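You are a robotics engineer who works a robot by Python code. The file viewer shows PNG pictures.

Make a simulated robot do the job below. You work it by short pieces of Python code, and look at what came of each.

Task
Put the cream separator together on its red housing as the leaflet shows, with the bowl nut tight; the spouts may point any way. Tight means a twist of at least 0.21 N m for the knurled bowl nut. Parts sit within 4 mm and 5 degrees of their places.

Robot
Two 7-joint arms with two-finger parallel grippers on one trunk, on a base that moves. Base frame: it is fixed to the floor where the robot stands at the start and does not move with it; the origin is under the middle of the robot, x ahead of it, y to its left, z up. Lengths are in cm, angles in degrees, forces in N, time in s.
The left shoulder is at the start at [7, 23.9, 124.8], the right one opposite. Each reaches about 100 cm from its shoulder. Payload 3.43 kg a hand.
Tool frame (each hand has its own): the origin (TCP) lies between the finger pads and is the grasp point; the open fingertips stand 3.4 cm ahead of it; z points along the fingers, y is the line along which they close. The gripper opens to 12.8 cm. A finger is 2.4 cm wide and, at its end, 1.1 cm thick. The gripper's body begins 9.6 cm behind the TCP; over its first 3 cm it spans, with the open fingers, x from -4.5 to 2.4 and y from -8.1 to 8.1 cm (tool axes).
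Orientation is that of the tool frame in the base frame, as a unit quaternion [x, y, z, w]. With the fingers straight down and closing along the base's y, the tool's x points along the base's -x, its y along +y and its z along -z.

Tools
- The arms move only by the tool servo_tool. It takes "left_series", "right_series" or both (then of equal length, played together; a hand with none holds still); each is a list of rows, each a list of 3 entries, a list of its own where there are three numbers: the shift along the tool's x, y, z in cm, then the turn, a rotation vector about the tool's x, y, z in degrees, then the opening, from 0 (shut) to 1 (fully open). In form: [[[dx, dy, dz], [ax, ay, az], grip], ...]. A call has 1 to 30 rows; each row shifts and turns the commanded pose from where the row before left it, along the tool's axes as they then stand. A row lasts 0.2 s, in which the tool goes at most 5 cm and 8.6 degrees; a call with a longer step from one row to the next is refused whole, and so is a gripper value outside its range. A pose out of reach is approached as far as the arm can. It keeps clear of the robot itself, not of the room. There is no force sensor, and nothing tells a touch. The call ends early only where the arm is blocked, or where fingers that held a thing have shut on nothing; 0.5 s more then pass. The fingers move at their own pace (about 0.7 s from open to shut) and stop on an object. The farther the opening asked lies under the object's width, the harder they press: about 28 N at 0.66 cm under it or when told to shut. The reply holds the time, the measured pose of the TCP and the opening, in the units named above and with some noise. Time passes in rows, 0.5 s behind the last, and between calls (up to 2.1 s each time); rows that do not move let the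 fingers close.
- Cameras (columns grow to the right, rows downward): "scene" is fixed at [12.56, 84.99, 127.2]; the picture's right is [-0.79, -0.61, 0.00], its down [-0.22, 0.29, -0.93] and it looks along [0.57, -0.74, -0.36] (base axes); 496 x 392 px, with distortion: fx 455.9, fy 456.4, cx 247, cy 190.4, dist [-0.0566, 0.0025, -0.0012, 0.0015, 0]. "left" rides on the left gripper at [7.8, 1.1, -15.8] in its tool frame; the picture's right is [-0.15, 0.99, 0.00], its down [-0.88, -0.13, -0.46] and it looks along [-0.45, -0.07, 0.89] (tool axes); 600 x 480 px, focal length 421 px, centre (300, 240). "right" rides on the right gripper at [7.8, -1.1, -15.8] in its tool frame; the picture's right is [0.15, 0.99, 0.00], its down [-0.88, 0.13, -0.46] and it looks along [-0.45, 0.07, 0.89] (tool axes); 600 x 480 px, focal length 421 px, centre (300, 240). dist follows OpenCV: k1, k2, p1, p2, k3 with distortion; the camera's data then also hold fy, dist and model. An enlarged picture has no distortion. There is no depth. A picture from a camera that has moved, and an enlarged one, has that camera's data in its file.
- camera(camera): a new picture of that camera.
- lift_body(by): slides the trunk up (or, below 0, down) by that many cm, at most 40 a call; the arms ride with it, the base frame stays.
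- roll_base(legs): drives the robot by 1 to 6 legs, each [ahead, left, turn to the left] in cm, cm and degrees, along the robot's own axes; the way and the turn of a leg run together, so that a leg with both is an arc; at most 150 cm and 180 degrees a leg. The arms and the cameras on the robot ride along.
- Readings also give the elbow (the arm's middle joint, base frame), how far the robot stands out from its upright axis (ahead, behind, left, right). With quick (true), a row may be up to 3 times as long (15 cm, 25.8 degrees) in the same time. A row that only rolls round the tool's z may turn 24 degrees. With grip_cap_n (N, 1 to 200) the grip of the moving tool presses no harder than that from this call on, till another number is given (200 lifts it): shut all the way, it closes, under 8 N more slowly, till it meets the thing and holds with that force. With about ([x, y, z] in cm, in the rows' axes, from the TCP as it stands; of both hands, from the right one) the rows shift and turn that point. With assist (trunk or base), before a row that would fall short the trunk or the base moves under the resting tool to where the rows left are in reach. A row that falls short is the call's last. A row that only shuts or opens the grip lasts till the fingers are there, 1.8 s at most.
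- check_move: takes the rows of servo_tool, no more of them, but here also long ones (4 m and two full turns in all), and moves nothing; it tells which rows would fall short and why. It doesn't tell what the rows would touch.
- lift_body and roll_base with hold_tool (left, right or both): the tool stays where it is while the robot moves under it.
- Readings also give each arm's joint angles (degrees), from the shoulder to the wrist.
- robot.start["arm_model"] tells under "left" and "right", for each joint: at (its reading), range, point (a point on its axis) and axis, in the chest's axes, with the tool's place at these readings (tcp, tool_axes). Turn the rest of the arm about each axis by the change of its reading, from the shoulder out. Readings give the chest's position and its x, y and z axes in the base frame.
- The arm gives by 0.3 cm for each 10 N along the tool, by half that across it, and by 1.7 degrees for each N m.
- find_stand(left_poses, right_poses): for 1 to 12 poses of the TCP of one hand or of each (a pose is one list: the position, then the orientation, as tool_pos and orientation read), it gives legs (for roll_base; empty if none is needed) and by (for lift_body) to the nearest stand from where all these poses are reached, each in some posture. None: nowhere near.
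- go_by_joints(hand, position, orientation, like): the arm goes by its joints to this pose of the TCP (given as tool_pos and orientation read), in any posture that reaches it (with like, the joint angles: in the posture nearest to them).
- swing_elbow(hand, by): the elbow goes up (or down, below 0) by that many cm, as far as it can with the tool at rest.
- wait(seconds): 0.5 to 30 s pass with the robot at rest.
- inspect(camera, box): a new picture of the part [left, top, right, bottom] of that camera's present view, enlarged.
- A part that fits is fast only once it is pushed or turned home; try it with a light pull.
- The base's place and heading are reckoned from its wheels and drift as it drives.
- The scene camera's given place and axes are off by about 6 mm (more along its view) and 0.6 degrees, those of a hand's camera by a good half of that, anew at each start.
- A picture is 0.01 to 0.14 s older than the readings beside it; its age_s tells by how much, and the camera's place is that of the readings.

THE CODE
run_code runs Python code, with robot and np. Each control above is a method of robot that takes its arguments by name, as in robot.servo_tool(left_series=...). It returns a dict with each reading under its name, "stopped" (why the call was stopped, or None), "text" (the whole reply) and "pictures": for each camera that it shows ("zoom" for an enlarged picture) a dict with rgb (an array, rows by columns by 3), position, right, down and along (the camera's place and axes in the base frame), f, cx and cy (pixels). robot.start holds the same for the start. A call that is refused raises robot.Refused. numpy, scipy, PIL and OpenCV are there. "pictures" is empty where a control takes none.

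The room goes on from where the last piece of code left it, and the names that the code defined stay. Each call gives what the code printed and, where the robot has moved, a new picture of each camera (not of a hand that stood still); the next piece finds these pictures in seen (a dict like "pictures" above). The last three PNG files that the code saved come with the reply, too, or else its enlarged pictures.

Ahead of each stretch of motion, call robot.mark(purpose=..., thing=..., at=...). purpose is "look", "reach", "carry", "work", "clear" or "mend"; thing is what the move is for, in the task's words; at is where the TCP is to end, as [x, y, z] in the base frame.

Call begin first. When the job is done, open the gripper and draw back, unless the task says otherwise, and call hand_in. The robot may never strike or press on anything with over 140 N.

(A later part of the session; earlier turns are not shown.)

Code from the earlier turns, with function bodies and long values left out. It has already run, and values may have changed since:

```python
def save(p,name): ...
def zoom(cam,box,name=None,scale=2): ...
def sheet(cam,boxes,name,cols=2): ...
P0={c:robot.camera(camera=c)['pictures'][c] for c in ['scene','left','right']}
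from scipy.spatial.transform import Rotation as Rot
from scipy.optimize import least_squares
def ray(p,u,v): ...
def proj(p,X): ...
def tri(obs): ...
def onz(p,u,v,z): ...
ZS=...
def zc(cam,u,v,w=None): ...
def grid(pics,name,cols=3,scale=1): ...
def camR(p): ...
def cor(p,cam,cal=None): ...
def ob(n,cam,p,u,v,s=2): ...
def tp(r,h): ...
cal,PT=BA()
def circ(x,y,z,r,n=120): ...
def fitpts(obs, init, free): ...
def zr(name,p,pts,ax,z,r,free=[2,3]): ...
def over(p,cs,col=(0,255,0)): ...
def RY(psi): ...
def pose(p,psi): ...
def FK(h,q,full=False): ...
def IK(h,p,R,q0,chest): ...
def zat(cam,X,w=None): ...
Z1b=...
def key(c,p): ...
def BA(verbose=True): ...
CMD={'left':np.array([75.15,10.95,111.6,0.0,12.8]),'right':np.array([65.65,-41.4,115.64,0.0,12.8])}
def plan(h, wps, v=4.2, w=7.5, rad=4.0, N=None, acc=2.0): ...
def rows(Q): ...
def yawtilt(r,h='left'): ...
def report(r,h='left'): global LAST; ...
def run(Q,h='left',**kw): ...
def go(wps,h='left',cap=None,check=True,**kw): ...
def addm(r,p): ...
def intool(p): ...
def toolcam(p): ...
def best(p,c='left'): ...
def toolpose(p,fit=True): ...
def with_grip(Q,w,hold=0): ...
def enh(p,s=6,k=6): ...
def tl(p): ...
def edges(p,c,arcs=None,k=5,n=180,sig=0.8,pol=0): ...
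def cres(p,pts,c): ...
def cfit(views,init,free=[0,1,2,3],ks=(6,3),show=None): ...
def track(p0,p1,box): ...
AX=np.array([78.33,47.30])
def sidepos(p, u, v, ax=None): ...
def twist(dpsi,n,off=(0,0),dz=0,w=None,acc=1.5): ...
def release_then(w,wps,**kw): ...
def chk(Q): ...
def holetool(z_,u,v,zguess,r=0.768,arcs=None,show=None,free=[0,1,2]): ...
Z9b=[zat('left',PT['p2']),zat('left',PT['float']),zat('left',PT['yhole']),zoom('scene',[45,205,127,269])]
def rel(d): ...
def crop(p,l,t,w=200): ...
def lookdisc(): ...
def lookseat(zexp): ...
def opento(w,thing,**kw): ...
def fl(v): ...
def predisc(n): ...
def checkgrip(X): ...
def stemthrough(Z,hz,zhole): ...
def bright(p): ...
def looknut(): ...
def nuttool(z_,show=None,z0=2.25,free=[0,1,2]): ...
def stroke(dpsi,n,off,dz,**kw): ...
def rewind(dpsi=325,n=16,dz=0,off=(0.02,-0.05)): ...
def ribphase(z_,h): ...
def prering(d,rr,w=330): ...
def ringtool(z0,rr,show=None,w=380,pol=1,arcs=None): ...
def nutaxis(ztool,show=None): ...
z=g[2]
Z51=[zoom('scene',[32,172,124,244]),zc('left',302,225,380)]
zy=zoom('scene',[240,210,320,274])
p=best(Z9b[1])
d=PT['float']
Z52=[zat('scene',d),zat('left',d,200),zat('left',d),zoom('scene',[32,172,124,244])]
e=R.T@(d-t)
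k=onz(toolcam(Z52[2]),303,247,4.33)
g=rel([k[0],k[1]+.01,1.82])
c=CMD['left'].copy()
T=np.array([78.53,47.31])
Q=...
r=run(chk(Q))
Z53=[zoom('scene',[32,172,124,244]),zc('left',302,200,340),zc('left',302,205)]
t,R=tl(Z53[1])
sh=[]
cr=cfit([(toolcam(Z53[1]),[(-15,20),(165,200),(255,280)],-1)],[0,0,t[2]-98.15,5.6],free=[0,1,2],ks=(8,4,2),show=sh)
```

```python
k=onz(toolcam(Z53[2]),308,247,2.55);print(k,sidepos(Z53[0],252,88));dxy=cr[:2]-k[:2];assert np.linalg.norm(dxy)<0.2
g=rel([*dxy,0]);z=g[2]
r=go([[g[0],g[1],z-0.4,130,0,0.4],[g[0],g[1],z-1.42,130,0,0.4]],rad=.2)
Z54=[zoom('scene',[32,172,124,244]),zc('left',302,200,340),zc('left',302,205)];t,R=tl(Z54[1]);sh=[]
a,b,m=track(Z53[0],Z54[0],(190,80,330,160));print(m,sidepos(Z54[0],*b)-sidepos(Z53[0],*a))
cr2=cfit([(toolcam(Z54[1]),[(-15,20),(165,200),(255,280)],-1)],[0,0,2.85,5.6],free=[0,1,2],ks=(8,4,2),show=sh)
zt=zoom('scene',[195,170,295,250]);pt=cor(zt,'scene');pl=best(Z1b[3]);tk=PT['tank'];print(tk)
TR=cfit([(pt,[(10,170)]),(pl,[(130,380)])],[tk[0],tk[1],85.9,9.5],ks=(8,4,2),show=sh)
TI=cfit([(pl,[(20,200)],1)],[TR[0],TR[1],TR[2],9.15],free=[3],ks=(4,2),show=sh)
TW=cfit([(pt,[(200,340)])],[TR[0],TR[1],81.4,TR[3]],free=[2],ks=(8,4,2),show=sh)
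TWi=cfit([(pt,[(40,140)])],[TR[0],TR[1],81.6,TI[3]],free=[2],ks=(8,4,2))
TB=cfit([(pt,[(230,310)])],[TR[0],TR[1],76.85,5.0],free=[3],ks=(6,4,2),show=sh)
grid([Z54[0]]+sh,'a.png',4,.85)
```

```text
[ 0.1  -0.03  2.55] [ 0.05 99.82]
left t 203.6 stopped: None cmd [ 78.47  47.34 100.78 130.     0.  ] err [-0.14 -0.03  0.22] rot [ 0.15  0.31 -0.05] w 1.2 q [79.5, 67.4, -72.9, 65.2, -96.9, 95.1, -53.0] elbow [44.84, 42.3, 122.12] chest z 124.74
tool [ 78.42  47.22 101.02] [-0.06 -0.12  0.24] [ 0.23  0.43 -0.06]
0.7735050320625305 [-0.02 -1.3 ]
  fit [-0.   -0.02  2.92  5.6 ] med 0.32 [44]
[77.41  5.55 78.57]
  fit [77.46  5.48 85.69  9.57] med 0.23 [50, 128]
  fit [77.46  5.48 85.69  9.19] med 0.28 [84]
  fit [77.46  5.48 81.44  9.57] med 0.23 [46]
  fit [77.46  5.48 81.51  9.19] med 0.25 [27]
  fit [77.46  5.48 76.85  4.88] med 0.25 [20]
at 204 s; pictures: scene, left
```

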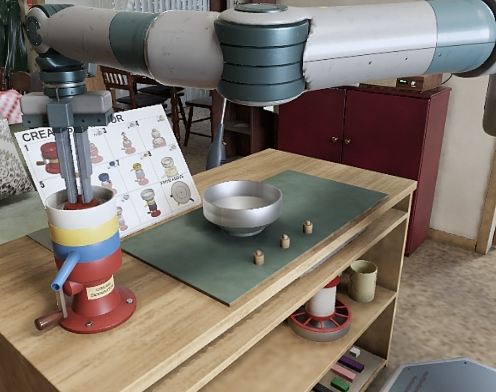

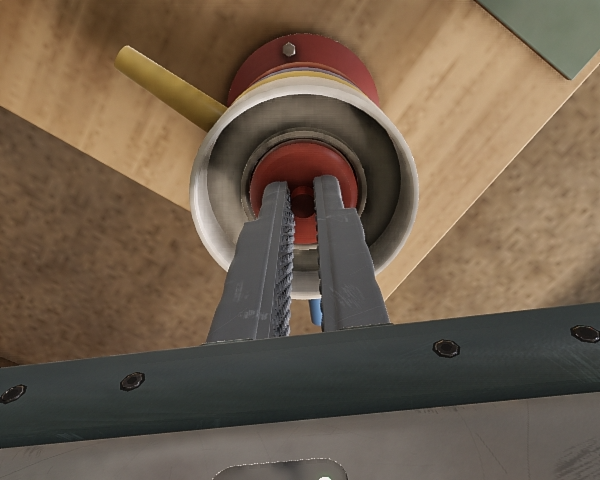

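View /workdir/runs/start0/a.png

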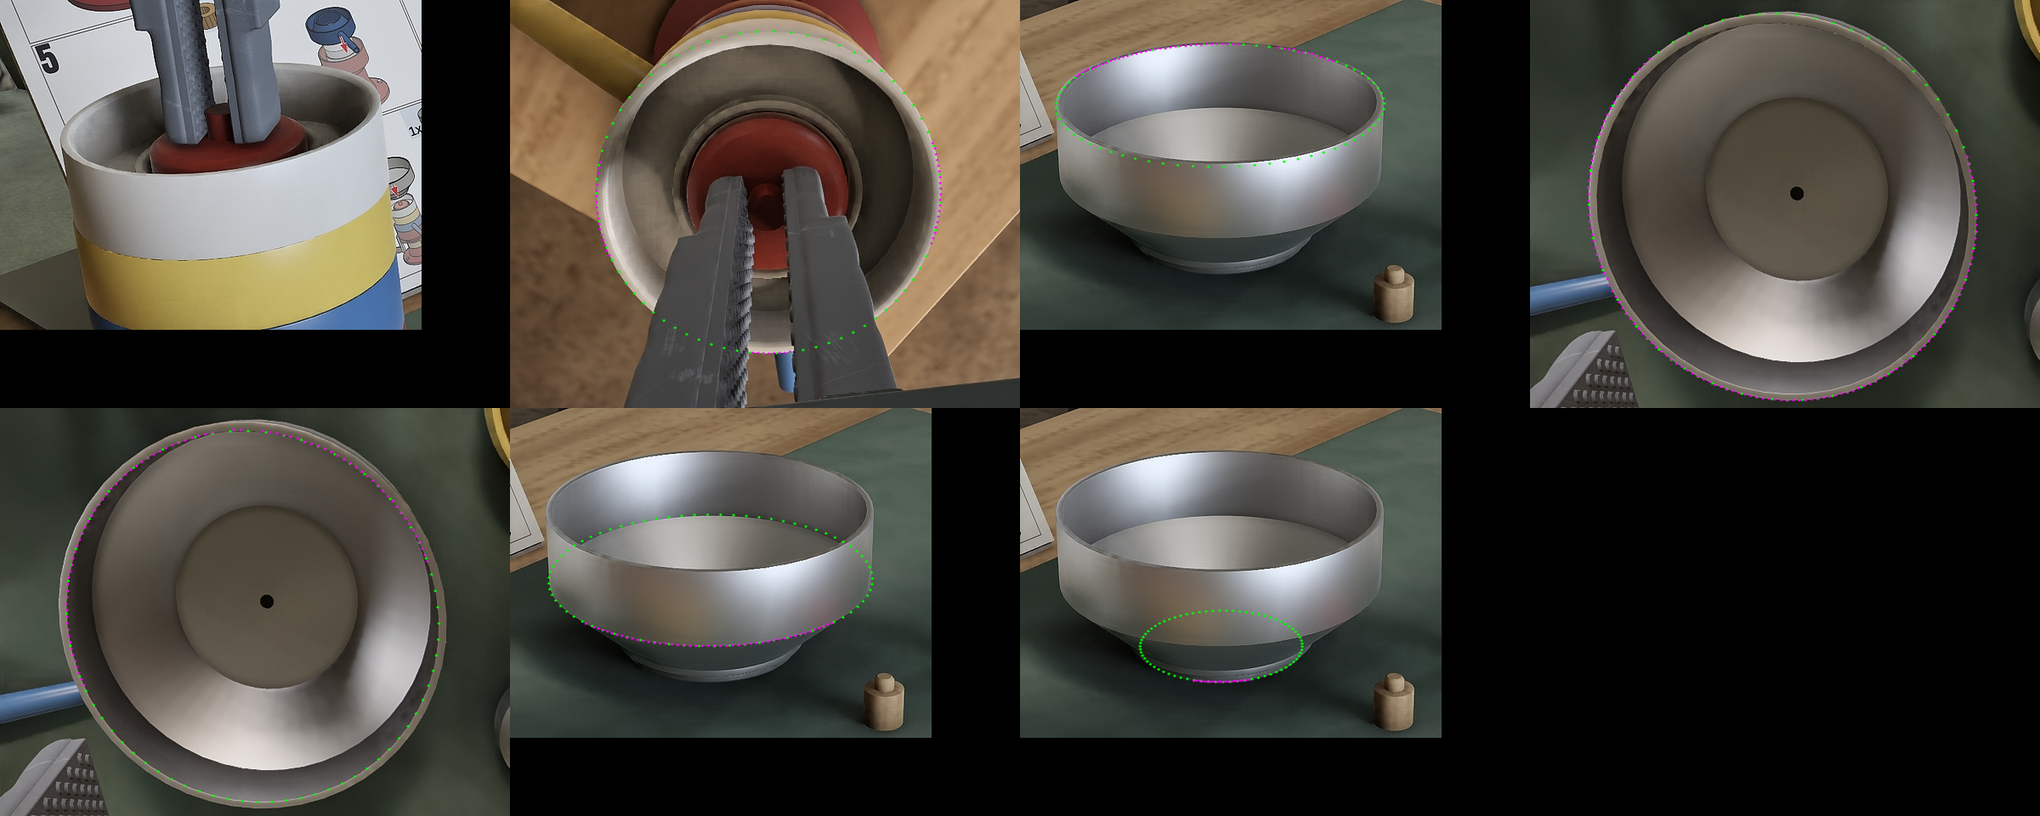

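```python
opento(3.0,'red float')
TC=np.array([77.44,5.5]);ty=RY(130)[:2,1];print(ty);G=TC+9.37*ty
robot.mark(purpose='reach',thing='supply tank',at=fl([*G,85.6]))
c=CMD['left'].copy()
Q=plan('left',[[c[0],c[1],106.5,130,3,3.5],[G[0]+.22,G[1],99,130,3,4.8],[G[0]+.22,G[1],90.2,130,3,2.8]],rad=[2,4]);r=run(chk(Q))
Z55=[zoom('scene',[195,150,315,246]),zoom('left',[0,0,450,360]),zat('left',PT['tank']),zoom('scene',[32,172,124,244])];t,R=tl(Z55[1]);sh=[]
e=R.T@(np.r_[TC,85.69]-t);print('expected',e)
tr=cfit([(toolcam(Z55[1]),[(15,90),(180,230),(300,335)],-1)],[*e,9.57],free=[0,1],ks=(6,3,2),show=sh)
e2=R.T@(PT['tank']-t);th=cfit([(toolcam(Z55[2]),None,1)],[*e2,.4],free=[0,1,3],ks=(20,8,3),show=sh)
grid([Z55[0],sh[0],Z55[3]],'a.png')
```

```text
left t 204.2 stopped: None cmd [ 78.47  47.34 100.78 130.     3.  ] err [-0.12 -0.03  0.18] rot [ 0.04  0.36 -0.05] w 3.03 q [79.5, 67.3, -72.9, 65.1, -96.9, 95.1, -53.1] elbow [44.59, 42.31, 122.1] chest z 124.74
[-0.77 -0.64]
rows 17
left t 208.9 stopped: None cmd [ 70.48  -0.52  90.2  130.     3.  ] err [-0.33 -0.17  0.09] rot [-0.01  0.26 -0.05] w 3.03 q [69.0, 42.9, -79.9, 117.4, -105.6, 93.0, 22.9] elbow [56.69, 30.52, 113.03] chest z 124.74
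tool [69.98 -0.84 90.43] [-0.5  -0.32  0.23] [ 0.12  0.23 -0.05]
expected [-0.05 -9.8   4.72]
  fit [-0.15 -9.67  4.72  9.57] med 0.21 [44]
  fit [-0.04 -9.56 11.85  0.39] med 0.23 [180]
at 209 s; pictures: scene, left, a.png
```

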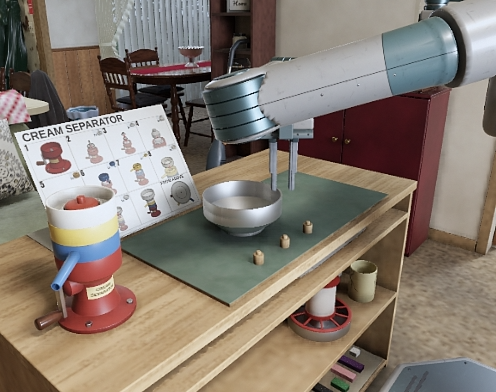

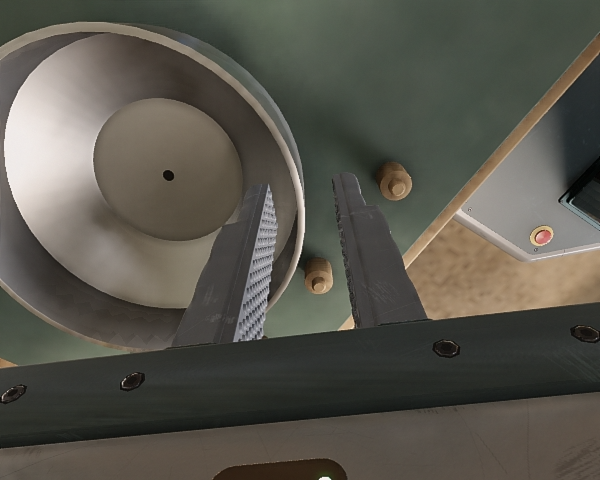

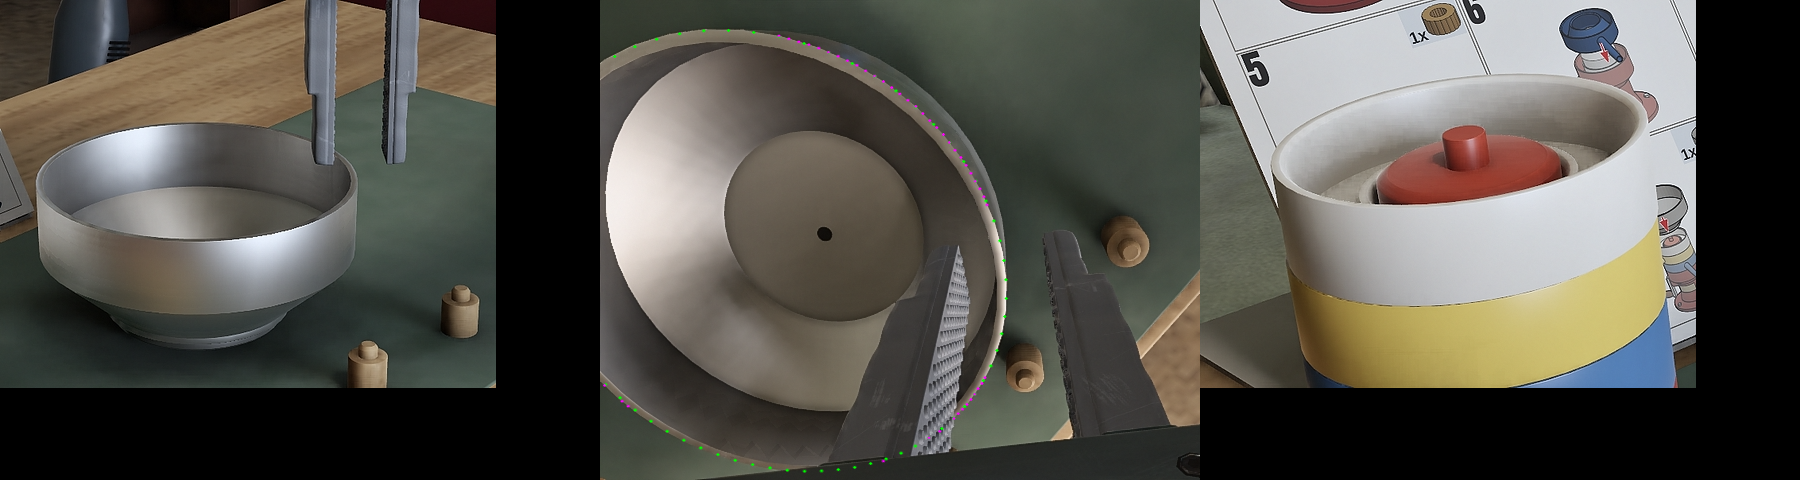

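```python
g=rel([-0.07,-0.25,4.93]);c=CMD['left'].copy()
r=run(with_grip(plan('left',[[g[0],g[1],c[2]-1.5,130,3,1.4],[*g,130,2.0,1.6]],rad=.5),0),grip_cap_n=200)
def circ3(X,n_,r,N=180):
    n_=n_/np.linalg.norm(n_);a=np.cross(n_,[0,1,0.]);a/=np.linalg.norm(a);b=np.cross(n_,a);t=np.linspace(0,2*np.pi,N,endpoint=False);return X+r*(np.outer(np.cos(t),a)+np.outer(np.sin(t),b))
u,v=proj(toolcam(P0['left']),[0,-9.35,6.9])[0];HB=(u,v)
Z56=[zoom('scene',[195,150,315,246]),zoom('left',[0,0,450,360]),zc('left',*HB)];tl(Z56[1])
th0=cfit([(toolcam(Z56[2]),None,1)],[0,-9.35,6.92,.39],free=[0,1],ks=(25,8,3))
assert 0.02<r['left_width']<0.8
robot.mark(purpose='carry',thing='supply tank',at=fl([*(AX+9.35*ty),106.2]))
c=CMD['left'].copy();r=go([[c[0],c[1],c[2]+3,130,0,1.2]])
Z57=[zoom('scene',[195,150,315,246]),zoom('left',[0,0,450,360]),zc('left',*HB)];tl(Z57[1])
th1=cfit([(toolcam(Z57[2]),None,1)],th0,free=[0,1],ks=(25,8,3))
grid(Z56+Z57,'a.png')
```

```text
left t 211.0 stopped: None cmd [ 70.63  -0.31  85.27 130.     0.  ] err [-0.29 -0.03  0.24] rot [ 0.26 -0.25 -0.31] w 0.38 q [64.8, 42.7, -81.9, 114.8, -111.1, 89.3, 20.9] elbow [56.1, 30.4, 110.92] chest z 124.74
tool [70.54 -0.47 85.45] [-0.09 -0.16  0.18] [ 0.28 -0.24 -0.19]
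  fit [-0.07 -9.13  6.92  0.39] med 0.24 [180]
left t 212.4 stopped: None cmd [ 70.63  -0.31  88.27 130.     0.  ] err [-0.25  0.06  0.05] rot [ 0.05  0.1  -0.16] w 0.38 q [67.0, 43.1, -80.3, 116.2, -107.7, 91.6, 21.6] elbow [56.49, 30.74, 112.39] chest z 124.74
tool [70.38 -0.35 88.39] [-0.25 -0.04  0.12] [ 0.16  0.25 -0.11]
  fit [-0.12 -9.09  6.92  0.39] med 0.25 [180]
at 212 s; pictures: scene, left, a.png
```

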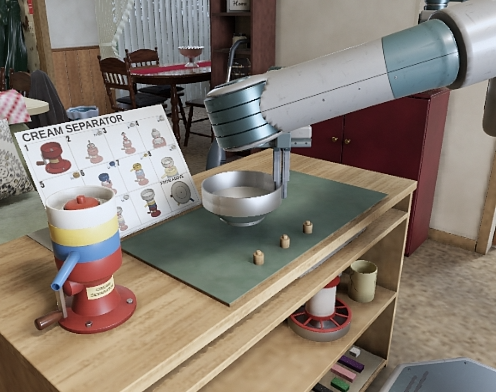

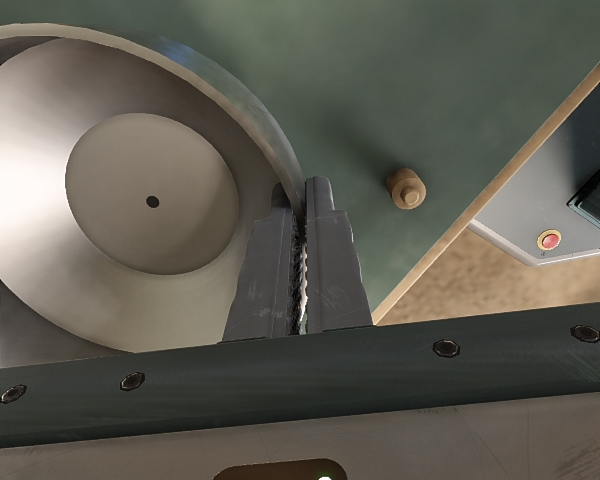

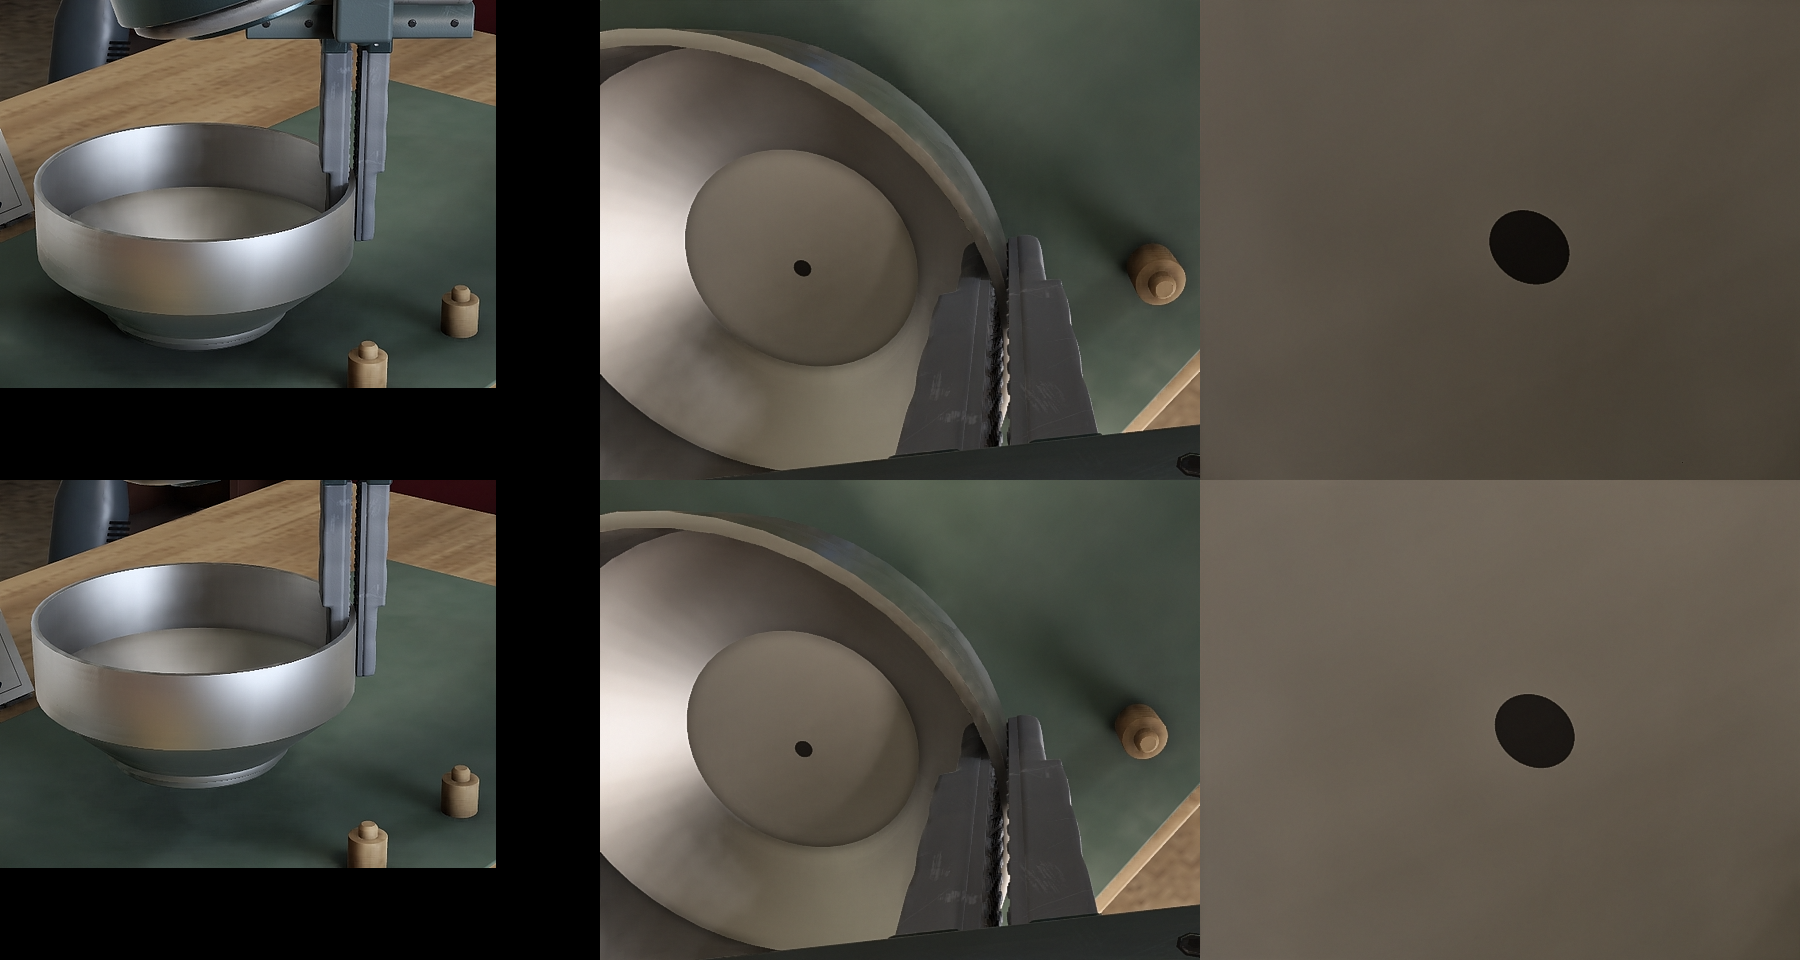

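```python
def tilted(p,X,w):
    # the camera expressed in the frame of a tilted part with origin X
    Rw=Rot.from_rotvec(np.radians([w[0],w[1],0])).as_matrix();q=dict(p);q['position']=Rw.T@(p['position']-X)
    for k in('right','down','along'):q[k]=Rw.T@p[k]
    return q
def tankfit(views,x0,show=None,ks=(7,4,2),prior=None):
    x=np.array(x0,float)
    for k in ks:
        E=[edges(tilted(p,x[:3],x[3:]),[0,0,*c],arcs,k) for p,c,arcs in views]
        def f(x):
            r=[cres(tilted(p,x[:3],x[3:]),e,[0,0,*c]) for (p,c,a),e in zip(views,E) if len(e)]
            return np.concatenate(r)
        s=least_squares(f,x,loss='soft_l1',f_scale=.6);x=s.x
    if show is not None:
        for p in {id(v[0]):v[0] for v in views}.values(): show.append(over(tilted(p,x[:3],x[3:]),[[0,0,0,9.57],[0,0,-4.25,9.57],[0,0,-7.12,.39],[0,0,-8.85,4.88]]))
    n=Rot.from_rotvec(np.radians([x[3],x[4],0])).apply([0,0,1]);print('tank',x,'foot',x[:3]-8.5*n,'med',np.median(np.abs(s.fun)).round(2));return x,x[:3]-8.5*n
def tviews(Z):
    ps,pl,ph=cor(Z[0],'scene'),cor(Z[1],'left'),cor(Z[2],'left')
    return [(ps,(0,9.57),[(45,185)]),(ps,(-4.25,9.57),[(175,350)]),(ps,(-4.18,9.19),[(45,135)]),(ps,(-8.85,4.88),[(230,310)])],[(ph,(-7.12,.39),None)]
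sh=[]
for Z,dz in[(Z55,0),(Z57,2.75)]:
    a,b=tviews(Z);x0=[77.46+dz*.03,5.5+dz*.05,85.69+dz,0,0]
    x,_=tankfit(a,x0);x,foot=tankfit(a+b,x,sh,ks=(20,7,4,2))
t,R=toolpose(Z57[1]);print('foot rel cmd',foot-CMD['left'][:3])
grid(sh,'g.png',2)
```

```text
tank [77.68  5.27 85.56  0.02 -0.14] foot [77.7   5.28 77.06] med 0.23
tank [77.31  5.44 85.76 -0.91  0.65] foot [77.21  5.3  77.26] med 0.46
tank [77.66  5.57 88.37 -0.44  0.47] foot [77.59  5.51 79.87] med 0.26
tank [77.38  5.74 88.52 -0.91  0.97] foot [77.24  5.6  80.02] med 0.46
foot rel cmd [ 6.61  5.91 -8.25]
at 212 s; pictures: g.png
```

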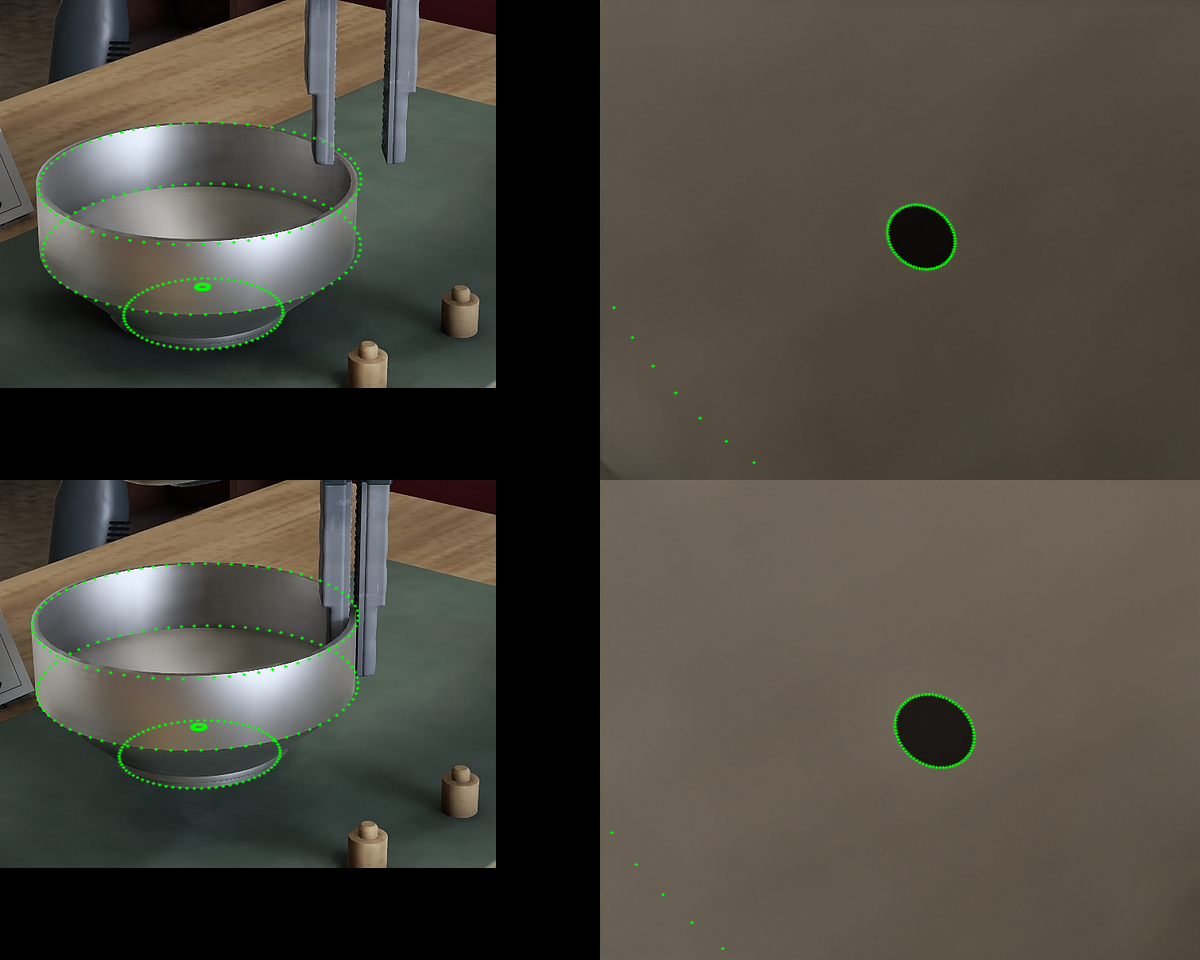

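```python
c=CMD['left'].copy();T=[71.62,41.25]
Q=plan('left',[[c[0],c[1],104,130,0,3.5],[71.3,28,111,130,0,3.8],[*T,111,130,0,3],[*T,107.7,130,0,1.2]],rad=[7,6,1.6],acc=3);r=run(chk(Q))
Z58=[zoom('scene',[5,130,145,240]),zoom('left',[0,0,450,360]),zc('left',*HB),zoom('scene',[38,170,120,234])];t,R=tl(Z58[1]);sh=[]
th2=cfit([(toolcam(Z58[2]),None,1)],th1,free=[0,1],ks=(25,8,3));Wh=t+R@th2[:3];print('hole world',Wh)
a,b=tviews(Z58);x,foot=tankfit(a,[Wh[0]+.1,Wh[1]+.07,107.9,-.5,.6],sh)
grid([sh[0],Z58[3],Z58[1]],'a.png')
```

```text
rows 22
left t 217.6 stopped: None cmd [ 71.62  41.25 107.7  130.     0.  ] err [-0.23  0.08  0.02] rot [ 0.05  0.1  -0.16] w 0.38 q [78.6, 76.5, -65.4, 89.2, -92.9, 103.4, -38.1] elbow [38.42, 45.15, 124.14] chest z 125.32
tool [ 71.48  41.29 107.82] [-0.14  0.04  0.12] [ 0.05  0.2  -0.11]
  fit [-0.12 -9.09  6.92  0.39] med 0.24 [180]
hole world [ 78.35  47.22 100.88]
tank [ 78.36  47.57 108.    -0.39   0.6 ] foot [78.27 47.52 99.51] med 0.32
at 218 s; pictures: scene, left, a.png
```

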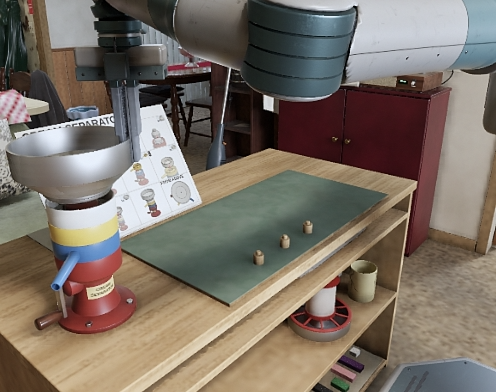

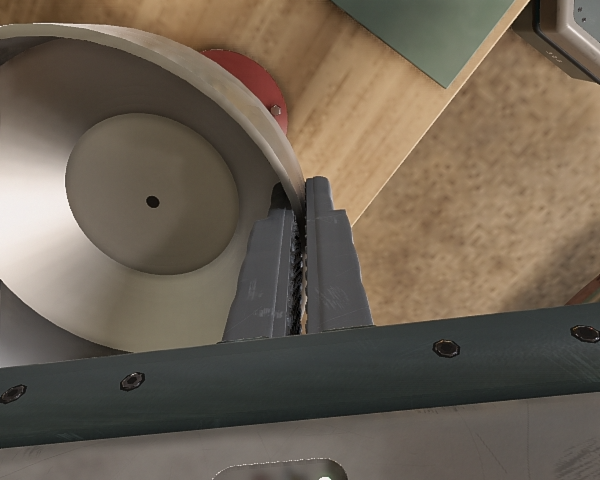

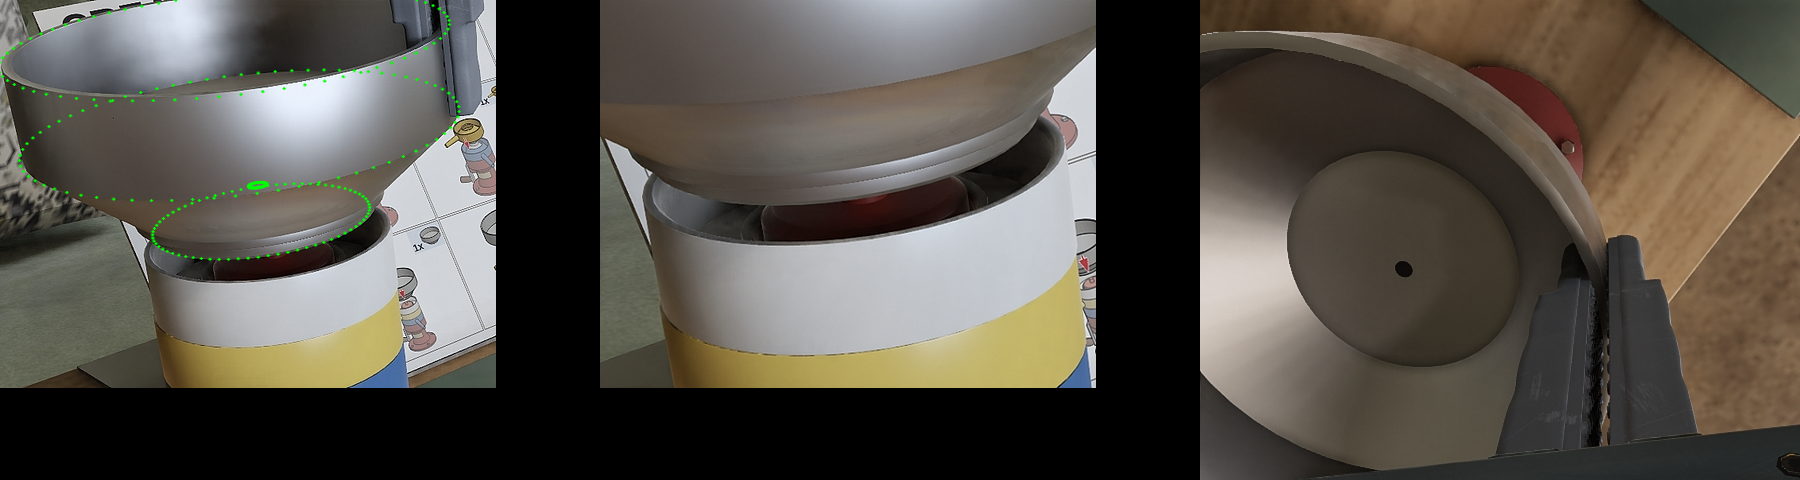

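```python
zl_=zoom('scene',[20,175,102,239]);zr_=zoom('scene',[70,165,152,229])
Zb=[zat('left',PT['bolt']),zat('left',PT['m1'])]
for z_,n in zip(Zb,['bolt','m1']):print(n,proj(cor(z_,'left'),PT[n]))
grid([crop(Z58[3],0,110,150),crop(Z58[3],346,60,150),Zb[0],Zb[1]],'h.png',2)
```

```text
bolt [[301.84 242.27]]
m1 [[301.39 243.62]]
at 218 s; pictures: h.png
```

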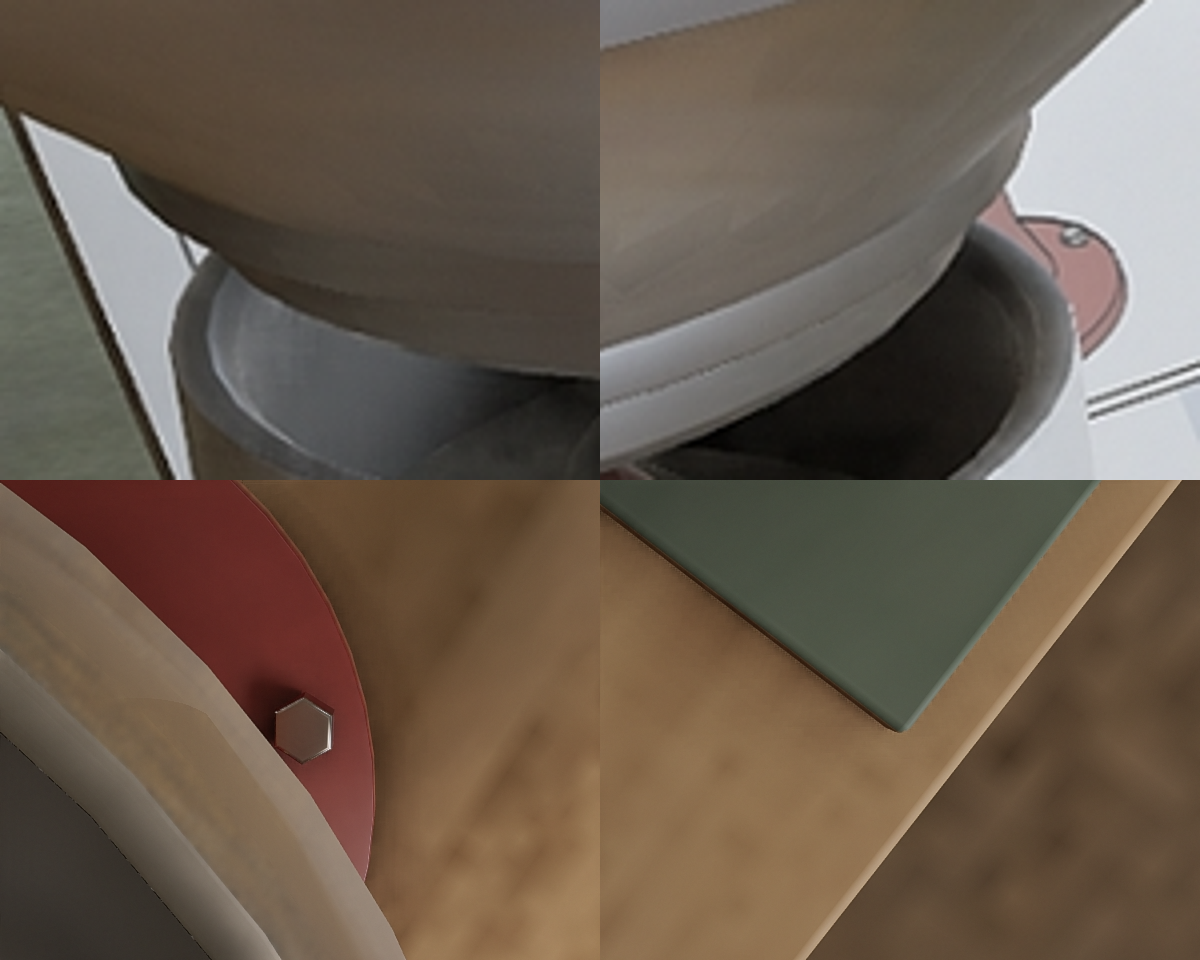

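```python
p=Z58[3];sl,sr,cl,cr_=[sidepos(p,*q) for q in[(28.3,150),(453.8,90),(42.3,197),(465,141.3)]];print(sl,sr,cl,cr_)
lat=((cl+cr_)/2-(sl+sr)/2)[0]
n=AX-cor(p,'scene')['position'][:2];n/=np.linalg.norm(n);m=np.array([-n[1],n[0]])
al=(np.array([78.34,47.28])-(Wh[:2]+[0.07,-0.06]))@n
print('lateral',lat,'along',al);dxy=lat*m+al*n;assert np.linalg.norm(dxy)<0.35
c=CMD['left'].copy();g=c[:2]+dxy
r=go([[*g,c[2]-0.45,130,0,0.35],[*g,c[2]-1.85,130,0,0.35]],rad=.15)
Z59=[zoom('scene',[0,125,150,244]),zoom('left',[0,0,450,360]),zc('left',*HB),zoom('scene',[38,170,120,234])];t,R=tl(Z59[1]);sh=[]
th3=cfit([(toolcam(Z59[2]),None,1)],th1,free=[0,1],ks=(25,8,3))
a,b=tviews(Z59);x2,foot=tankfit(a[:3],[x[0]+dxy[0],x[1]+dxy[1],106.3,-.2,.3],sh)
grid([sh[0],Z59[3],Z59[1]],'a.png')
```

```text
[ 5.68 99.5 ] [-5.53 99.64] [ 5.54 98.1 ] [-5.67 98.04]
lateral -0.13739472286813736 along -0.12669199994225602
left t 219.5 stopped: None cmd [ 71.44  41.19 105.85 130.     0.  ] err [-0.2  -0.11  0.24] rot [ 0.21 -0.35 -0.16] w 0.38 q [76.6, 77.2, -65.9, 90.6, -93.3, 100.6, -37.5] elbow [37.79, 45.17, 123.68] chest z 125.32
tool [ 71.17  41.05 106.13] [-0.27 -0.15  0.28] [ 0.4  -0.25  0.06]
  fit [-0.12 -9.1   6.92  0.39] med 0.25 [180]
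tank [ 76.95  47.89 106.89  -0.24   0.7 ] foot [76.85 47.85 98.39] med 0.45
at 220 s; pictures: scene, left, a.png
```

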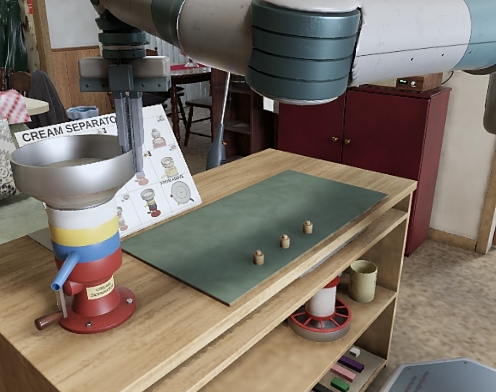

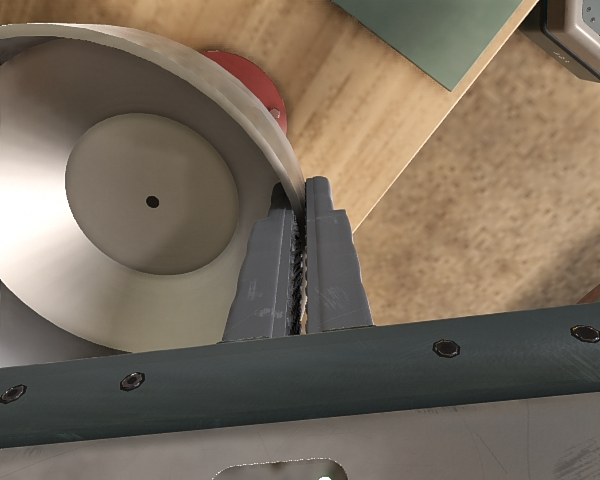

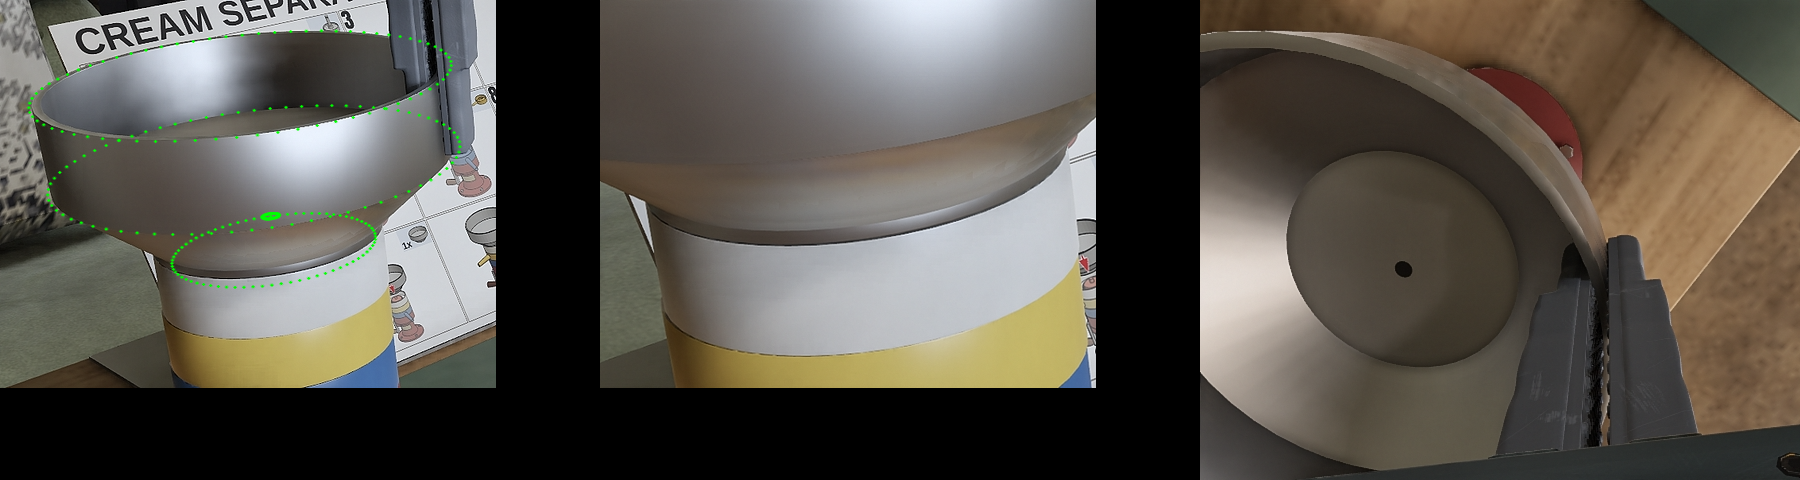

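```python
opento(3.2,'supply tank')
robot.mark(purpose='clear',thing='supply tank',at=[62,27,113])
c=CMD['left'].copy()
Q=plan('left',[[c[0],c[1],113,130,3.2,2.5],[62,27,113,130,12.8,3.5]],rad=2);r=run(chk(Q))
Z60=[zoom('scene',[0,125,150,244]),zoom('scene',[0,125,270,340]),zoom('scene',[38,170,120,234]),zoom('scene',[40,210,132,282]),zoom('scene',[240,210,320,274])];sh=[]
ps=cor(Z60[0],'scene')
cfit([(ps,[(-10,190)])],[*AX,106.3,9.55],free=[1,2,3],ks=(6,3,2),show=sh)
for box in[(80,238,155,335),(385,60,445,120)]: print('peg',track(ZS[2],Z60[4],box))
grid(sh+Z60[1:]+[zoom('scene',[25,220,155,340])],'a.png')
```

```text
left t 220.1 stopped: None cmd [ 71.44  41.19 105.85 130.     3.2 ] err [-0.13  0.05 -0.04] rot [ 0.05  0.1  -0.05] w 3.22 q [76.5, 77.1, -66.0, 90.2, -93.1, 100.8, -37.7] elbow [37.59, 45.0, 123.57] chest z 125.32
rows 10
left t 222.6 stopped: None cmd [ 62.   27.  113.  130.   12.8] err [-0.19 -0.2   0.4 ] rot [ 0.3   0.11 -0.05] w 12.81 q [81.0, 79.6, -59.2, 120.4, -80.2, 109.8, -7.8] elbow [36.09, 45.68, 125.03] chest z 125.04
  fit [ 78.33  47.19 106.46   9.55] med 0.38 [111]
peg (array([117.5, 286.5]), array([117.73, 287.26], dtype=float32), 0.8976786732673645)
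peg (array([415.,  90.]), array([415. ,  90.4], dtype=float32), 0.9070103168487549)
at 223 s; pictures: scene, left, a.png
```

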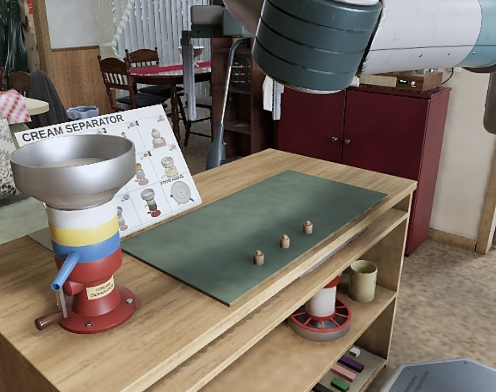

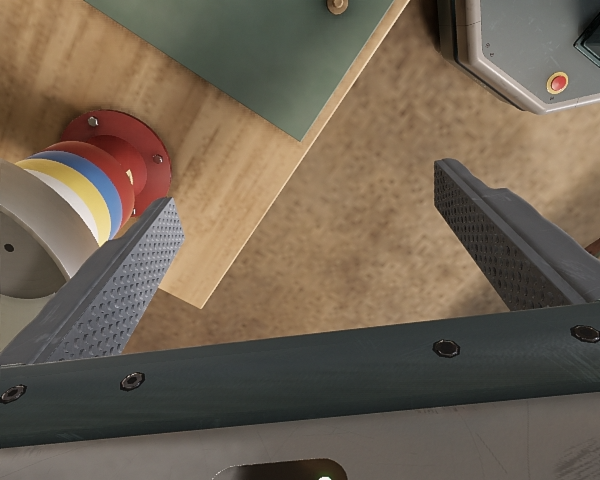

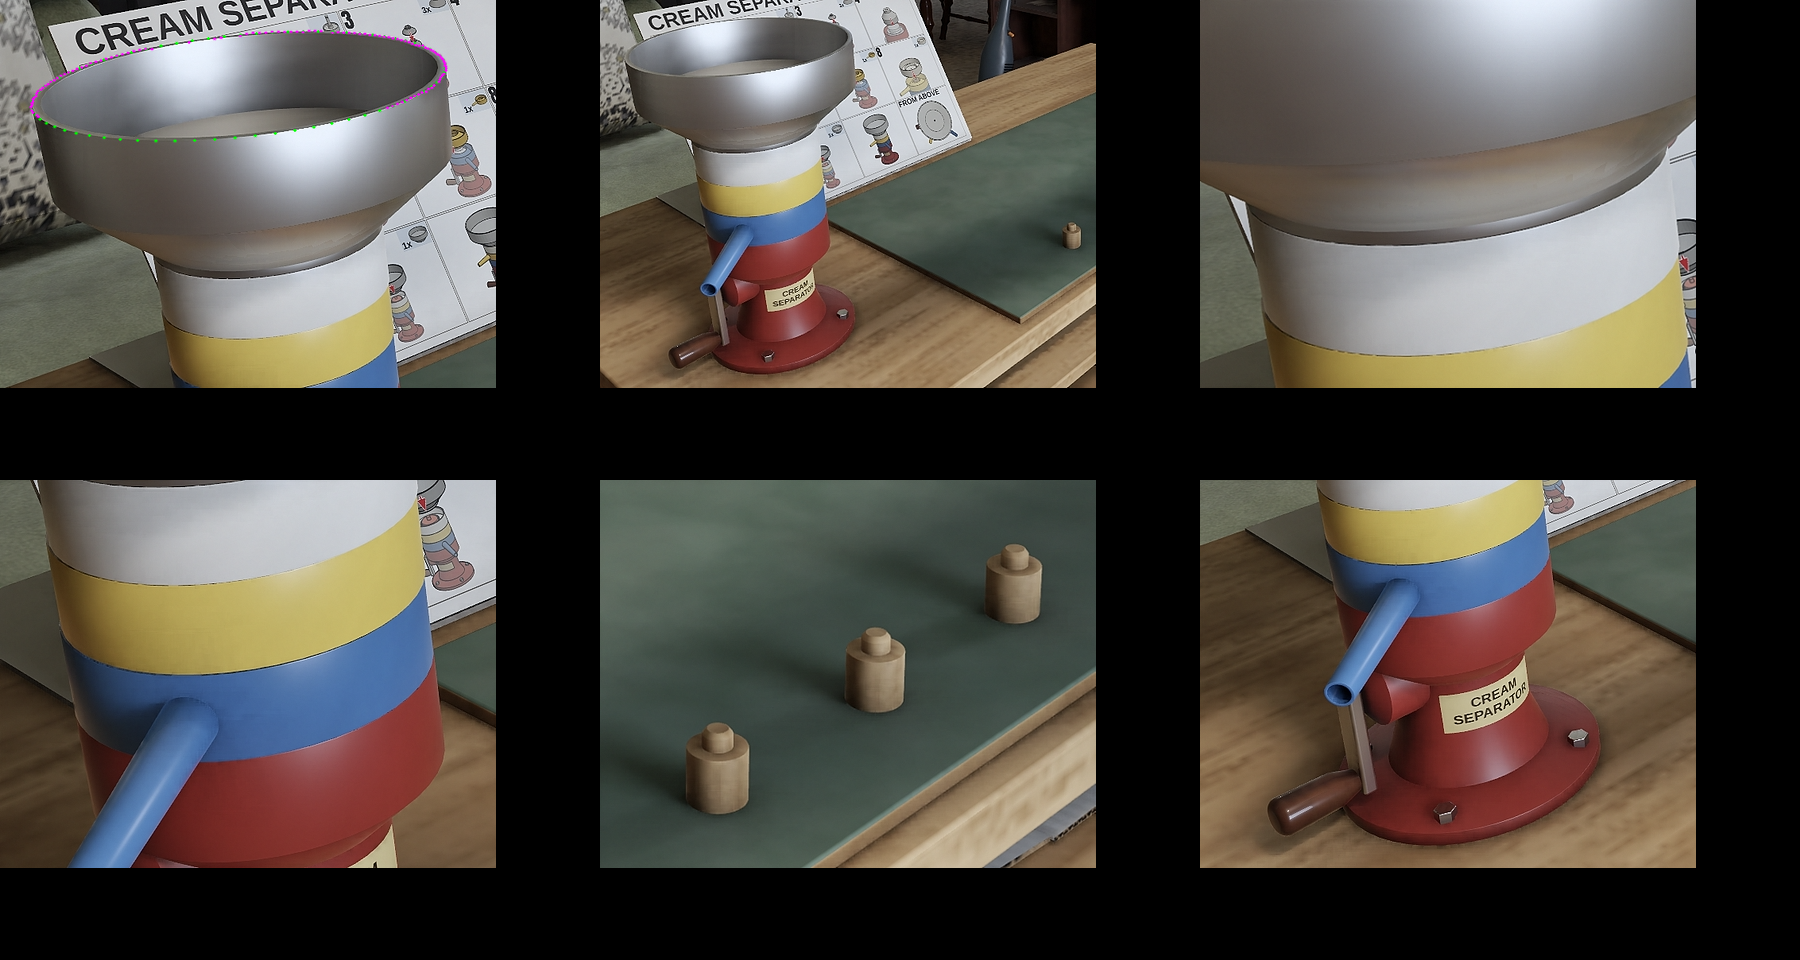

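Request:
hand_in()

```text
Handed in.
```

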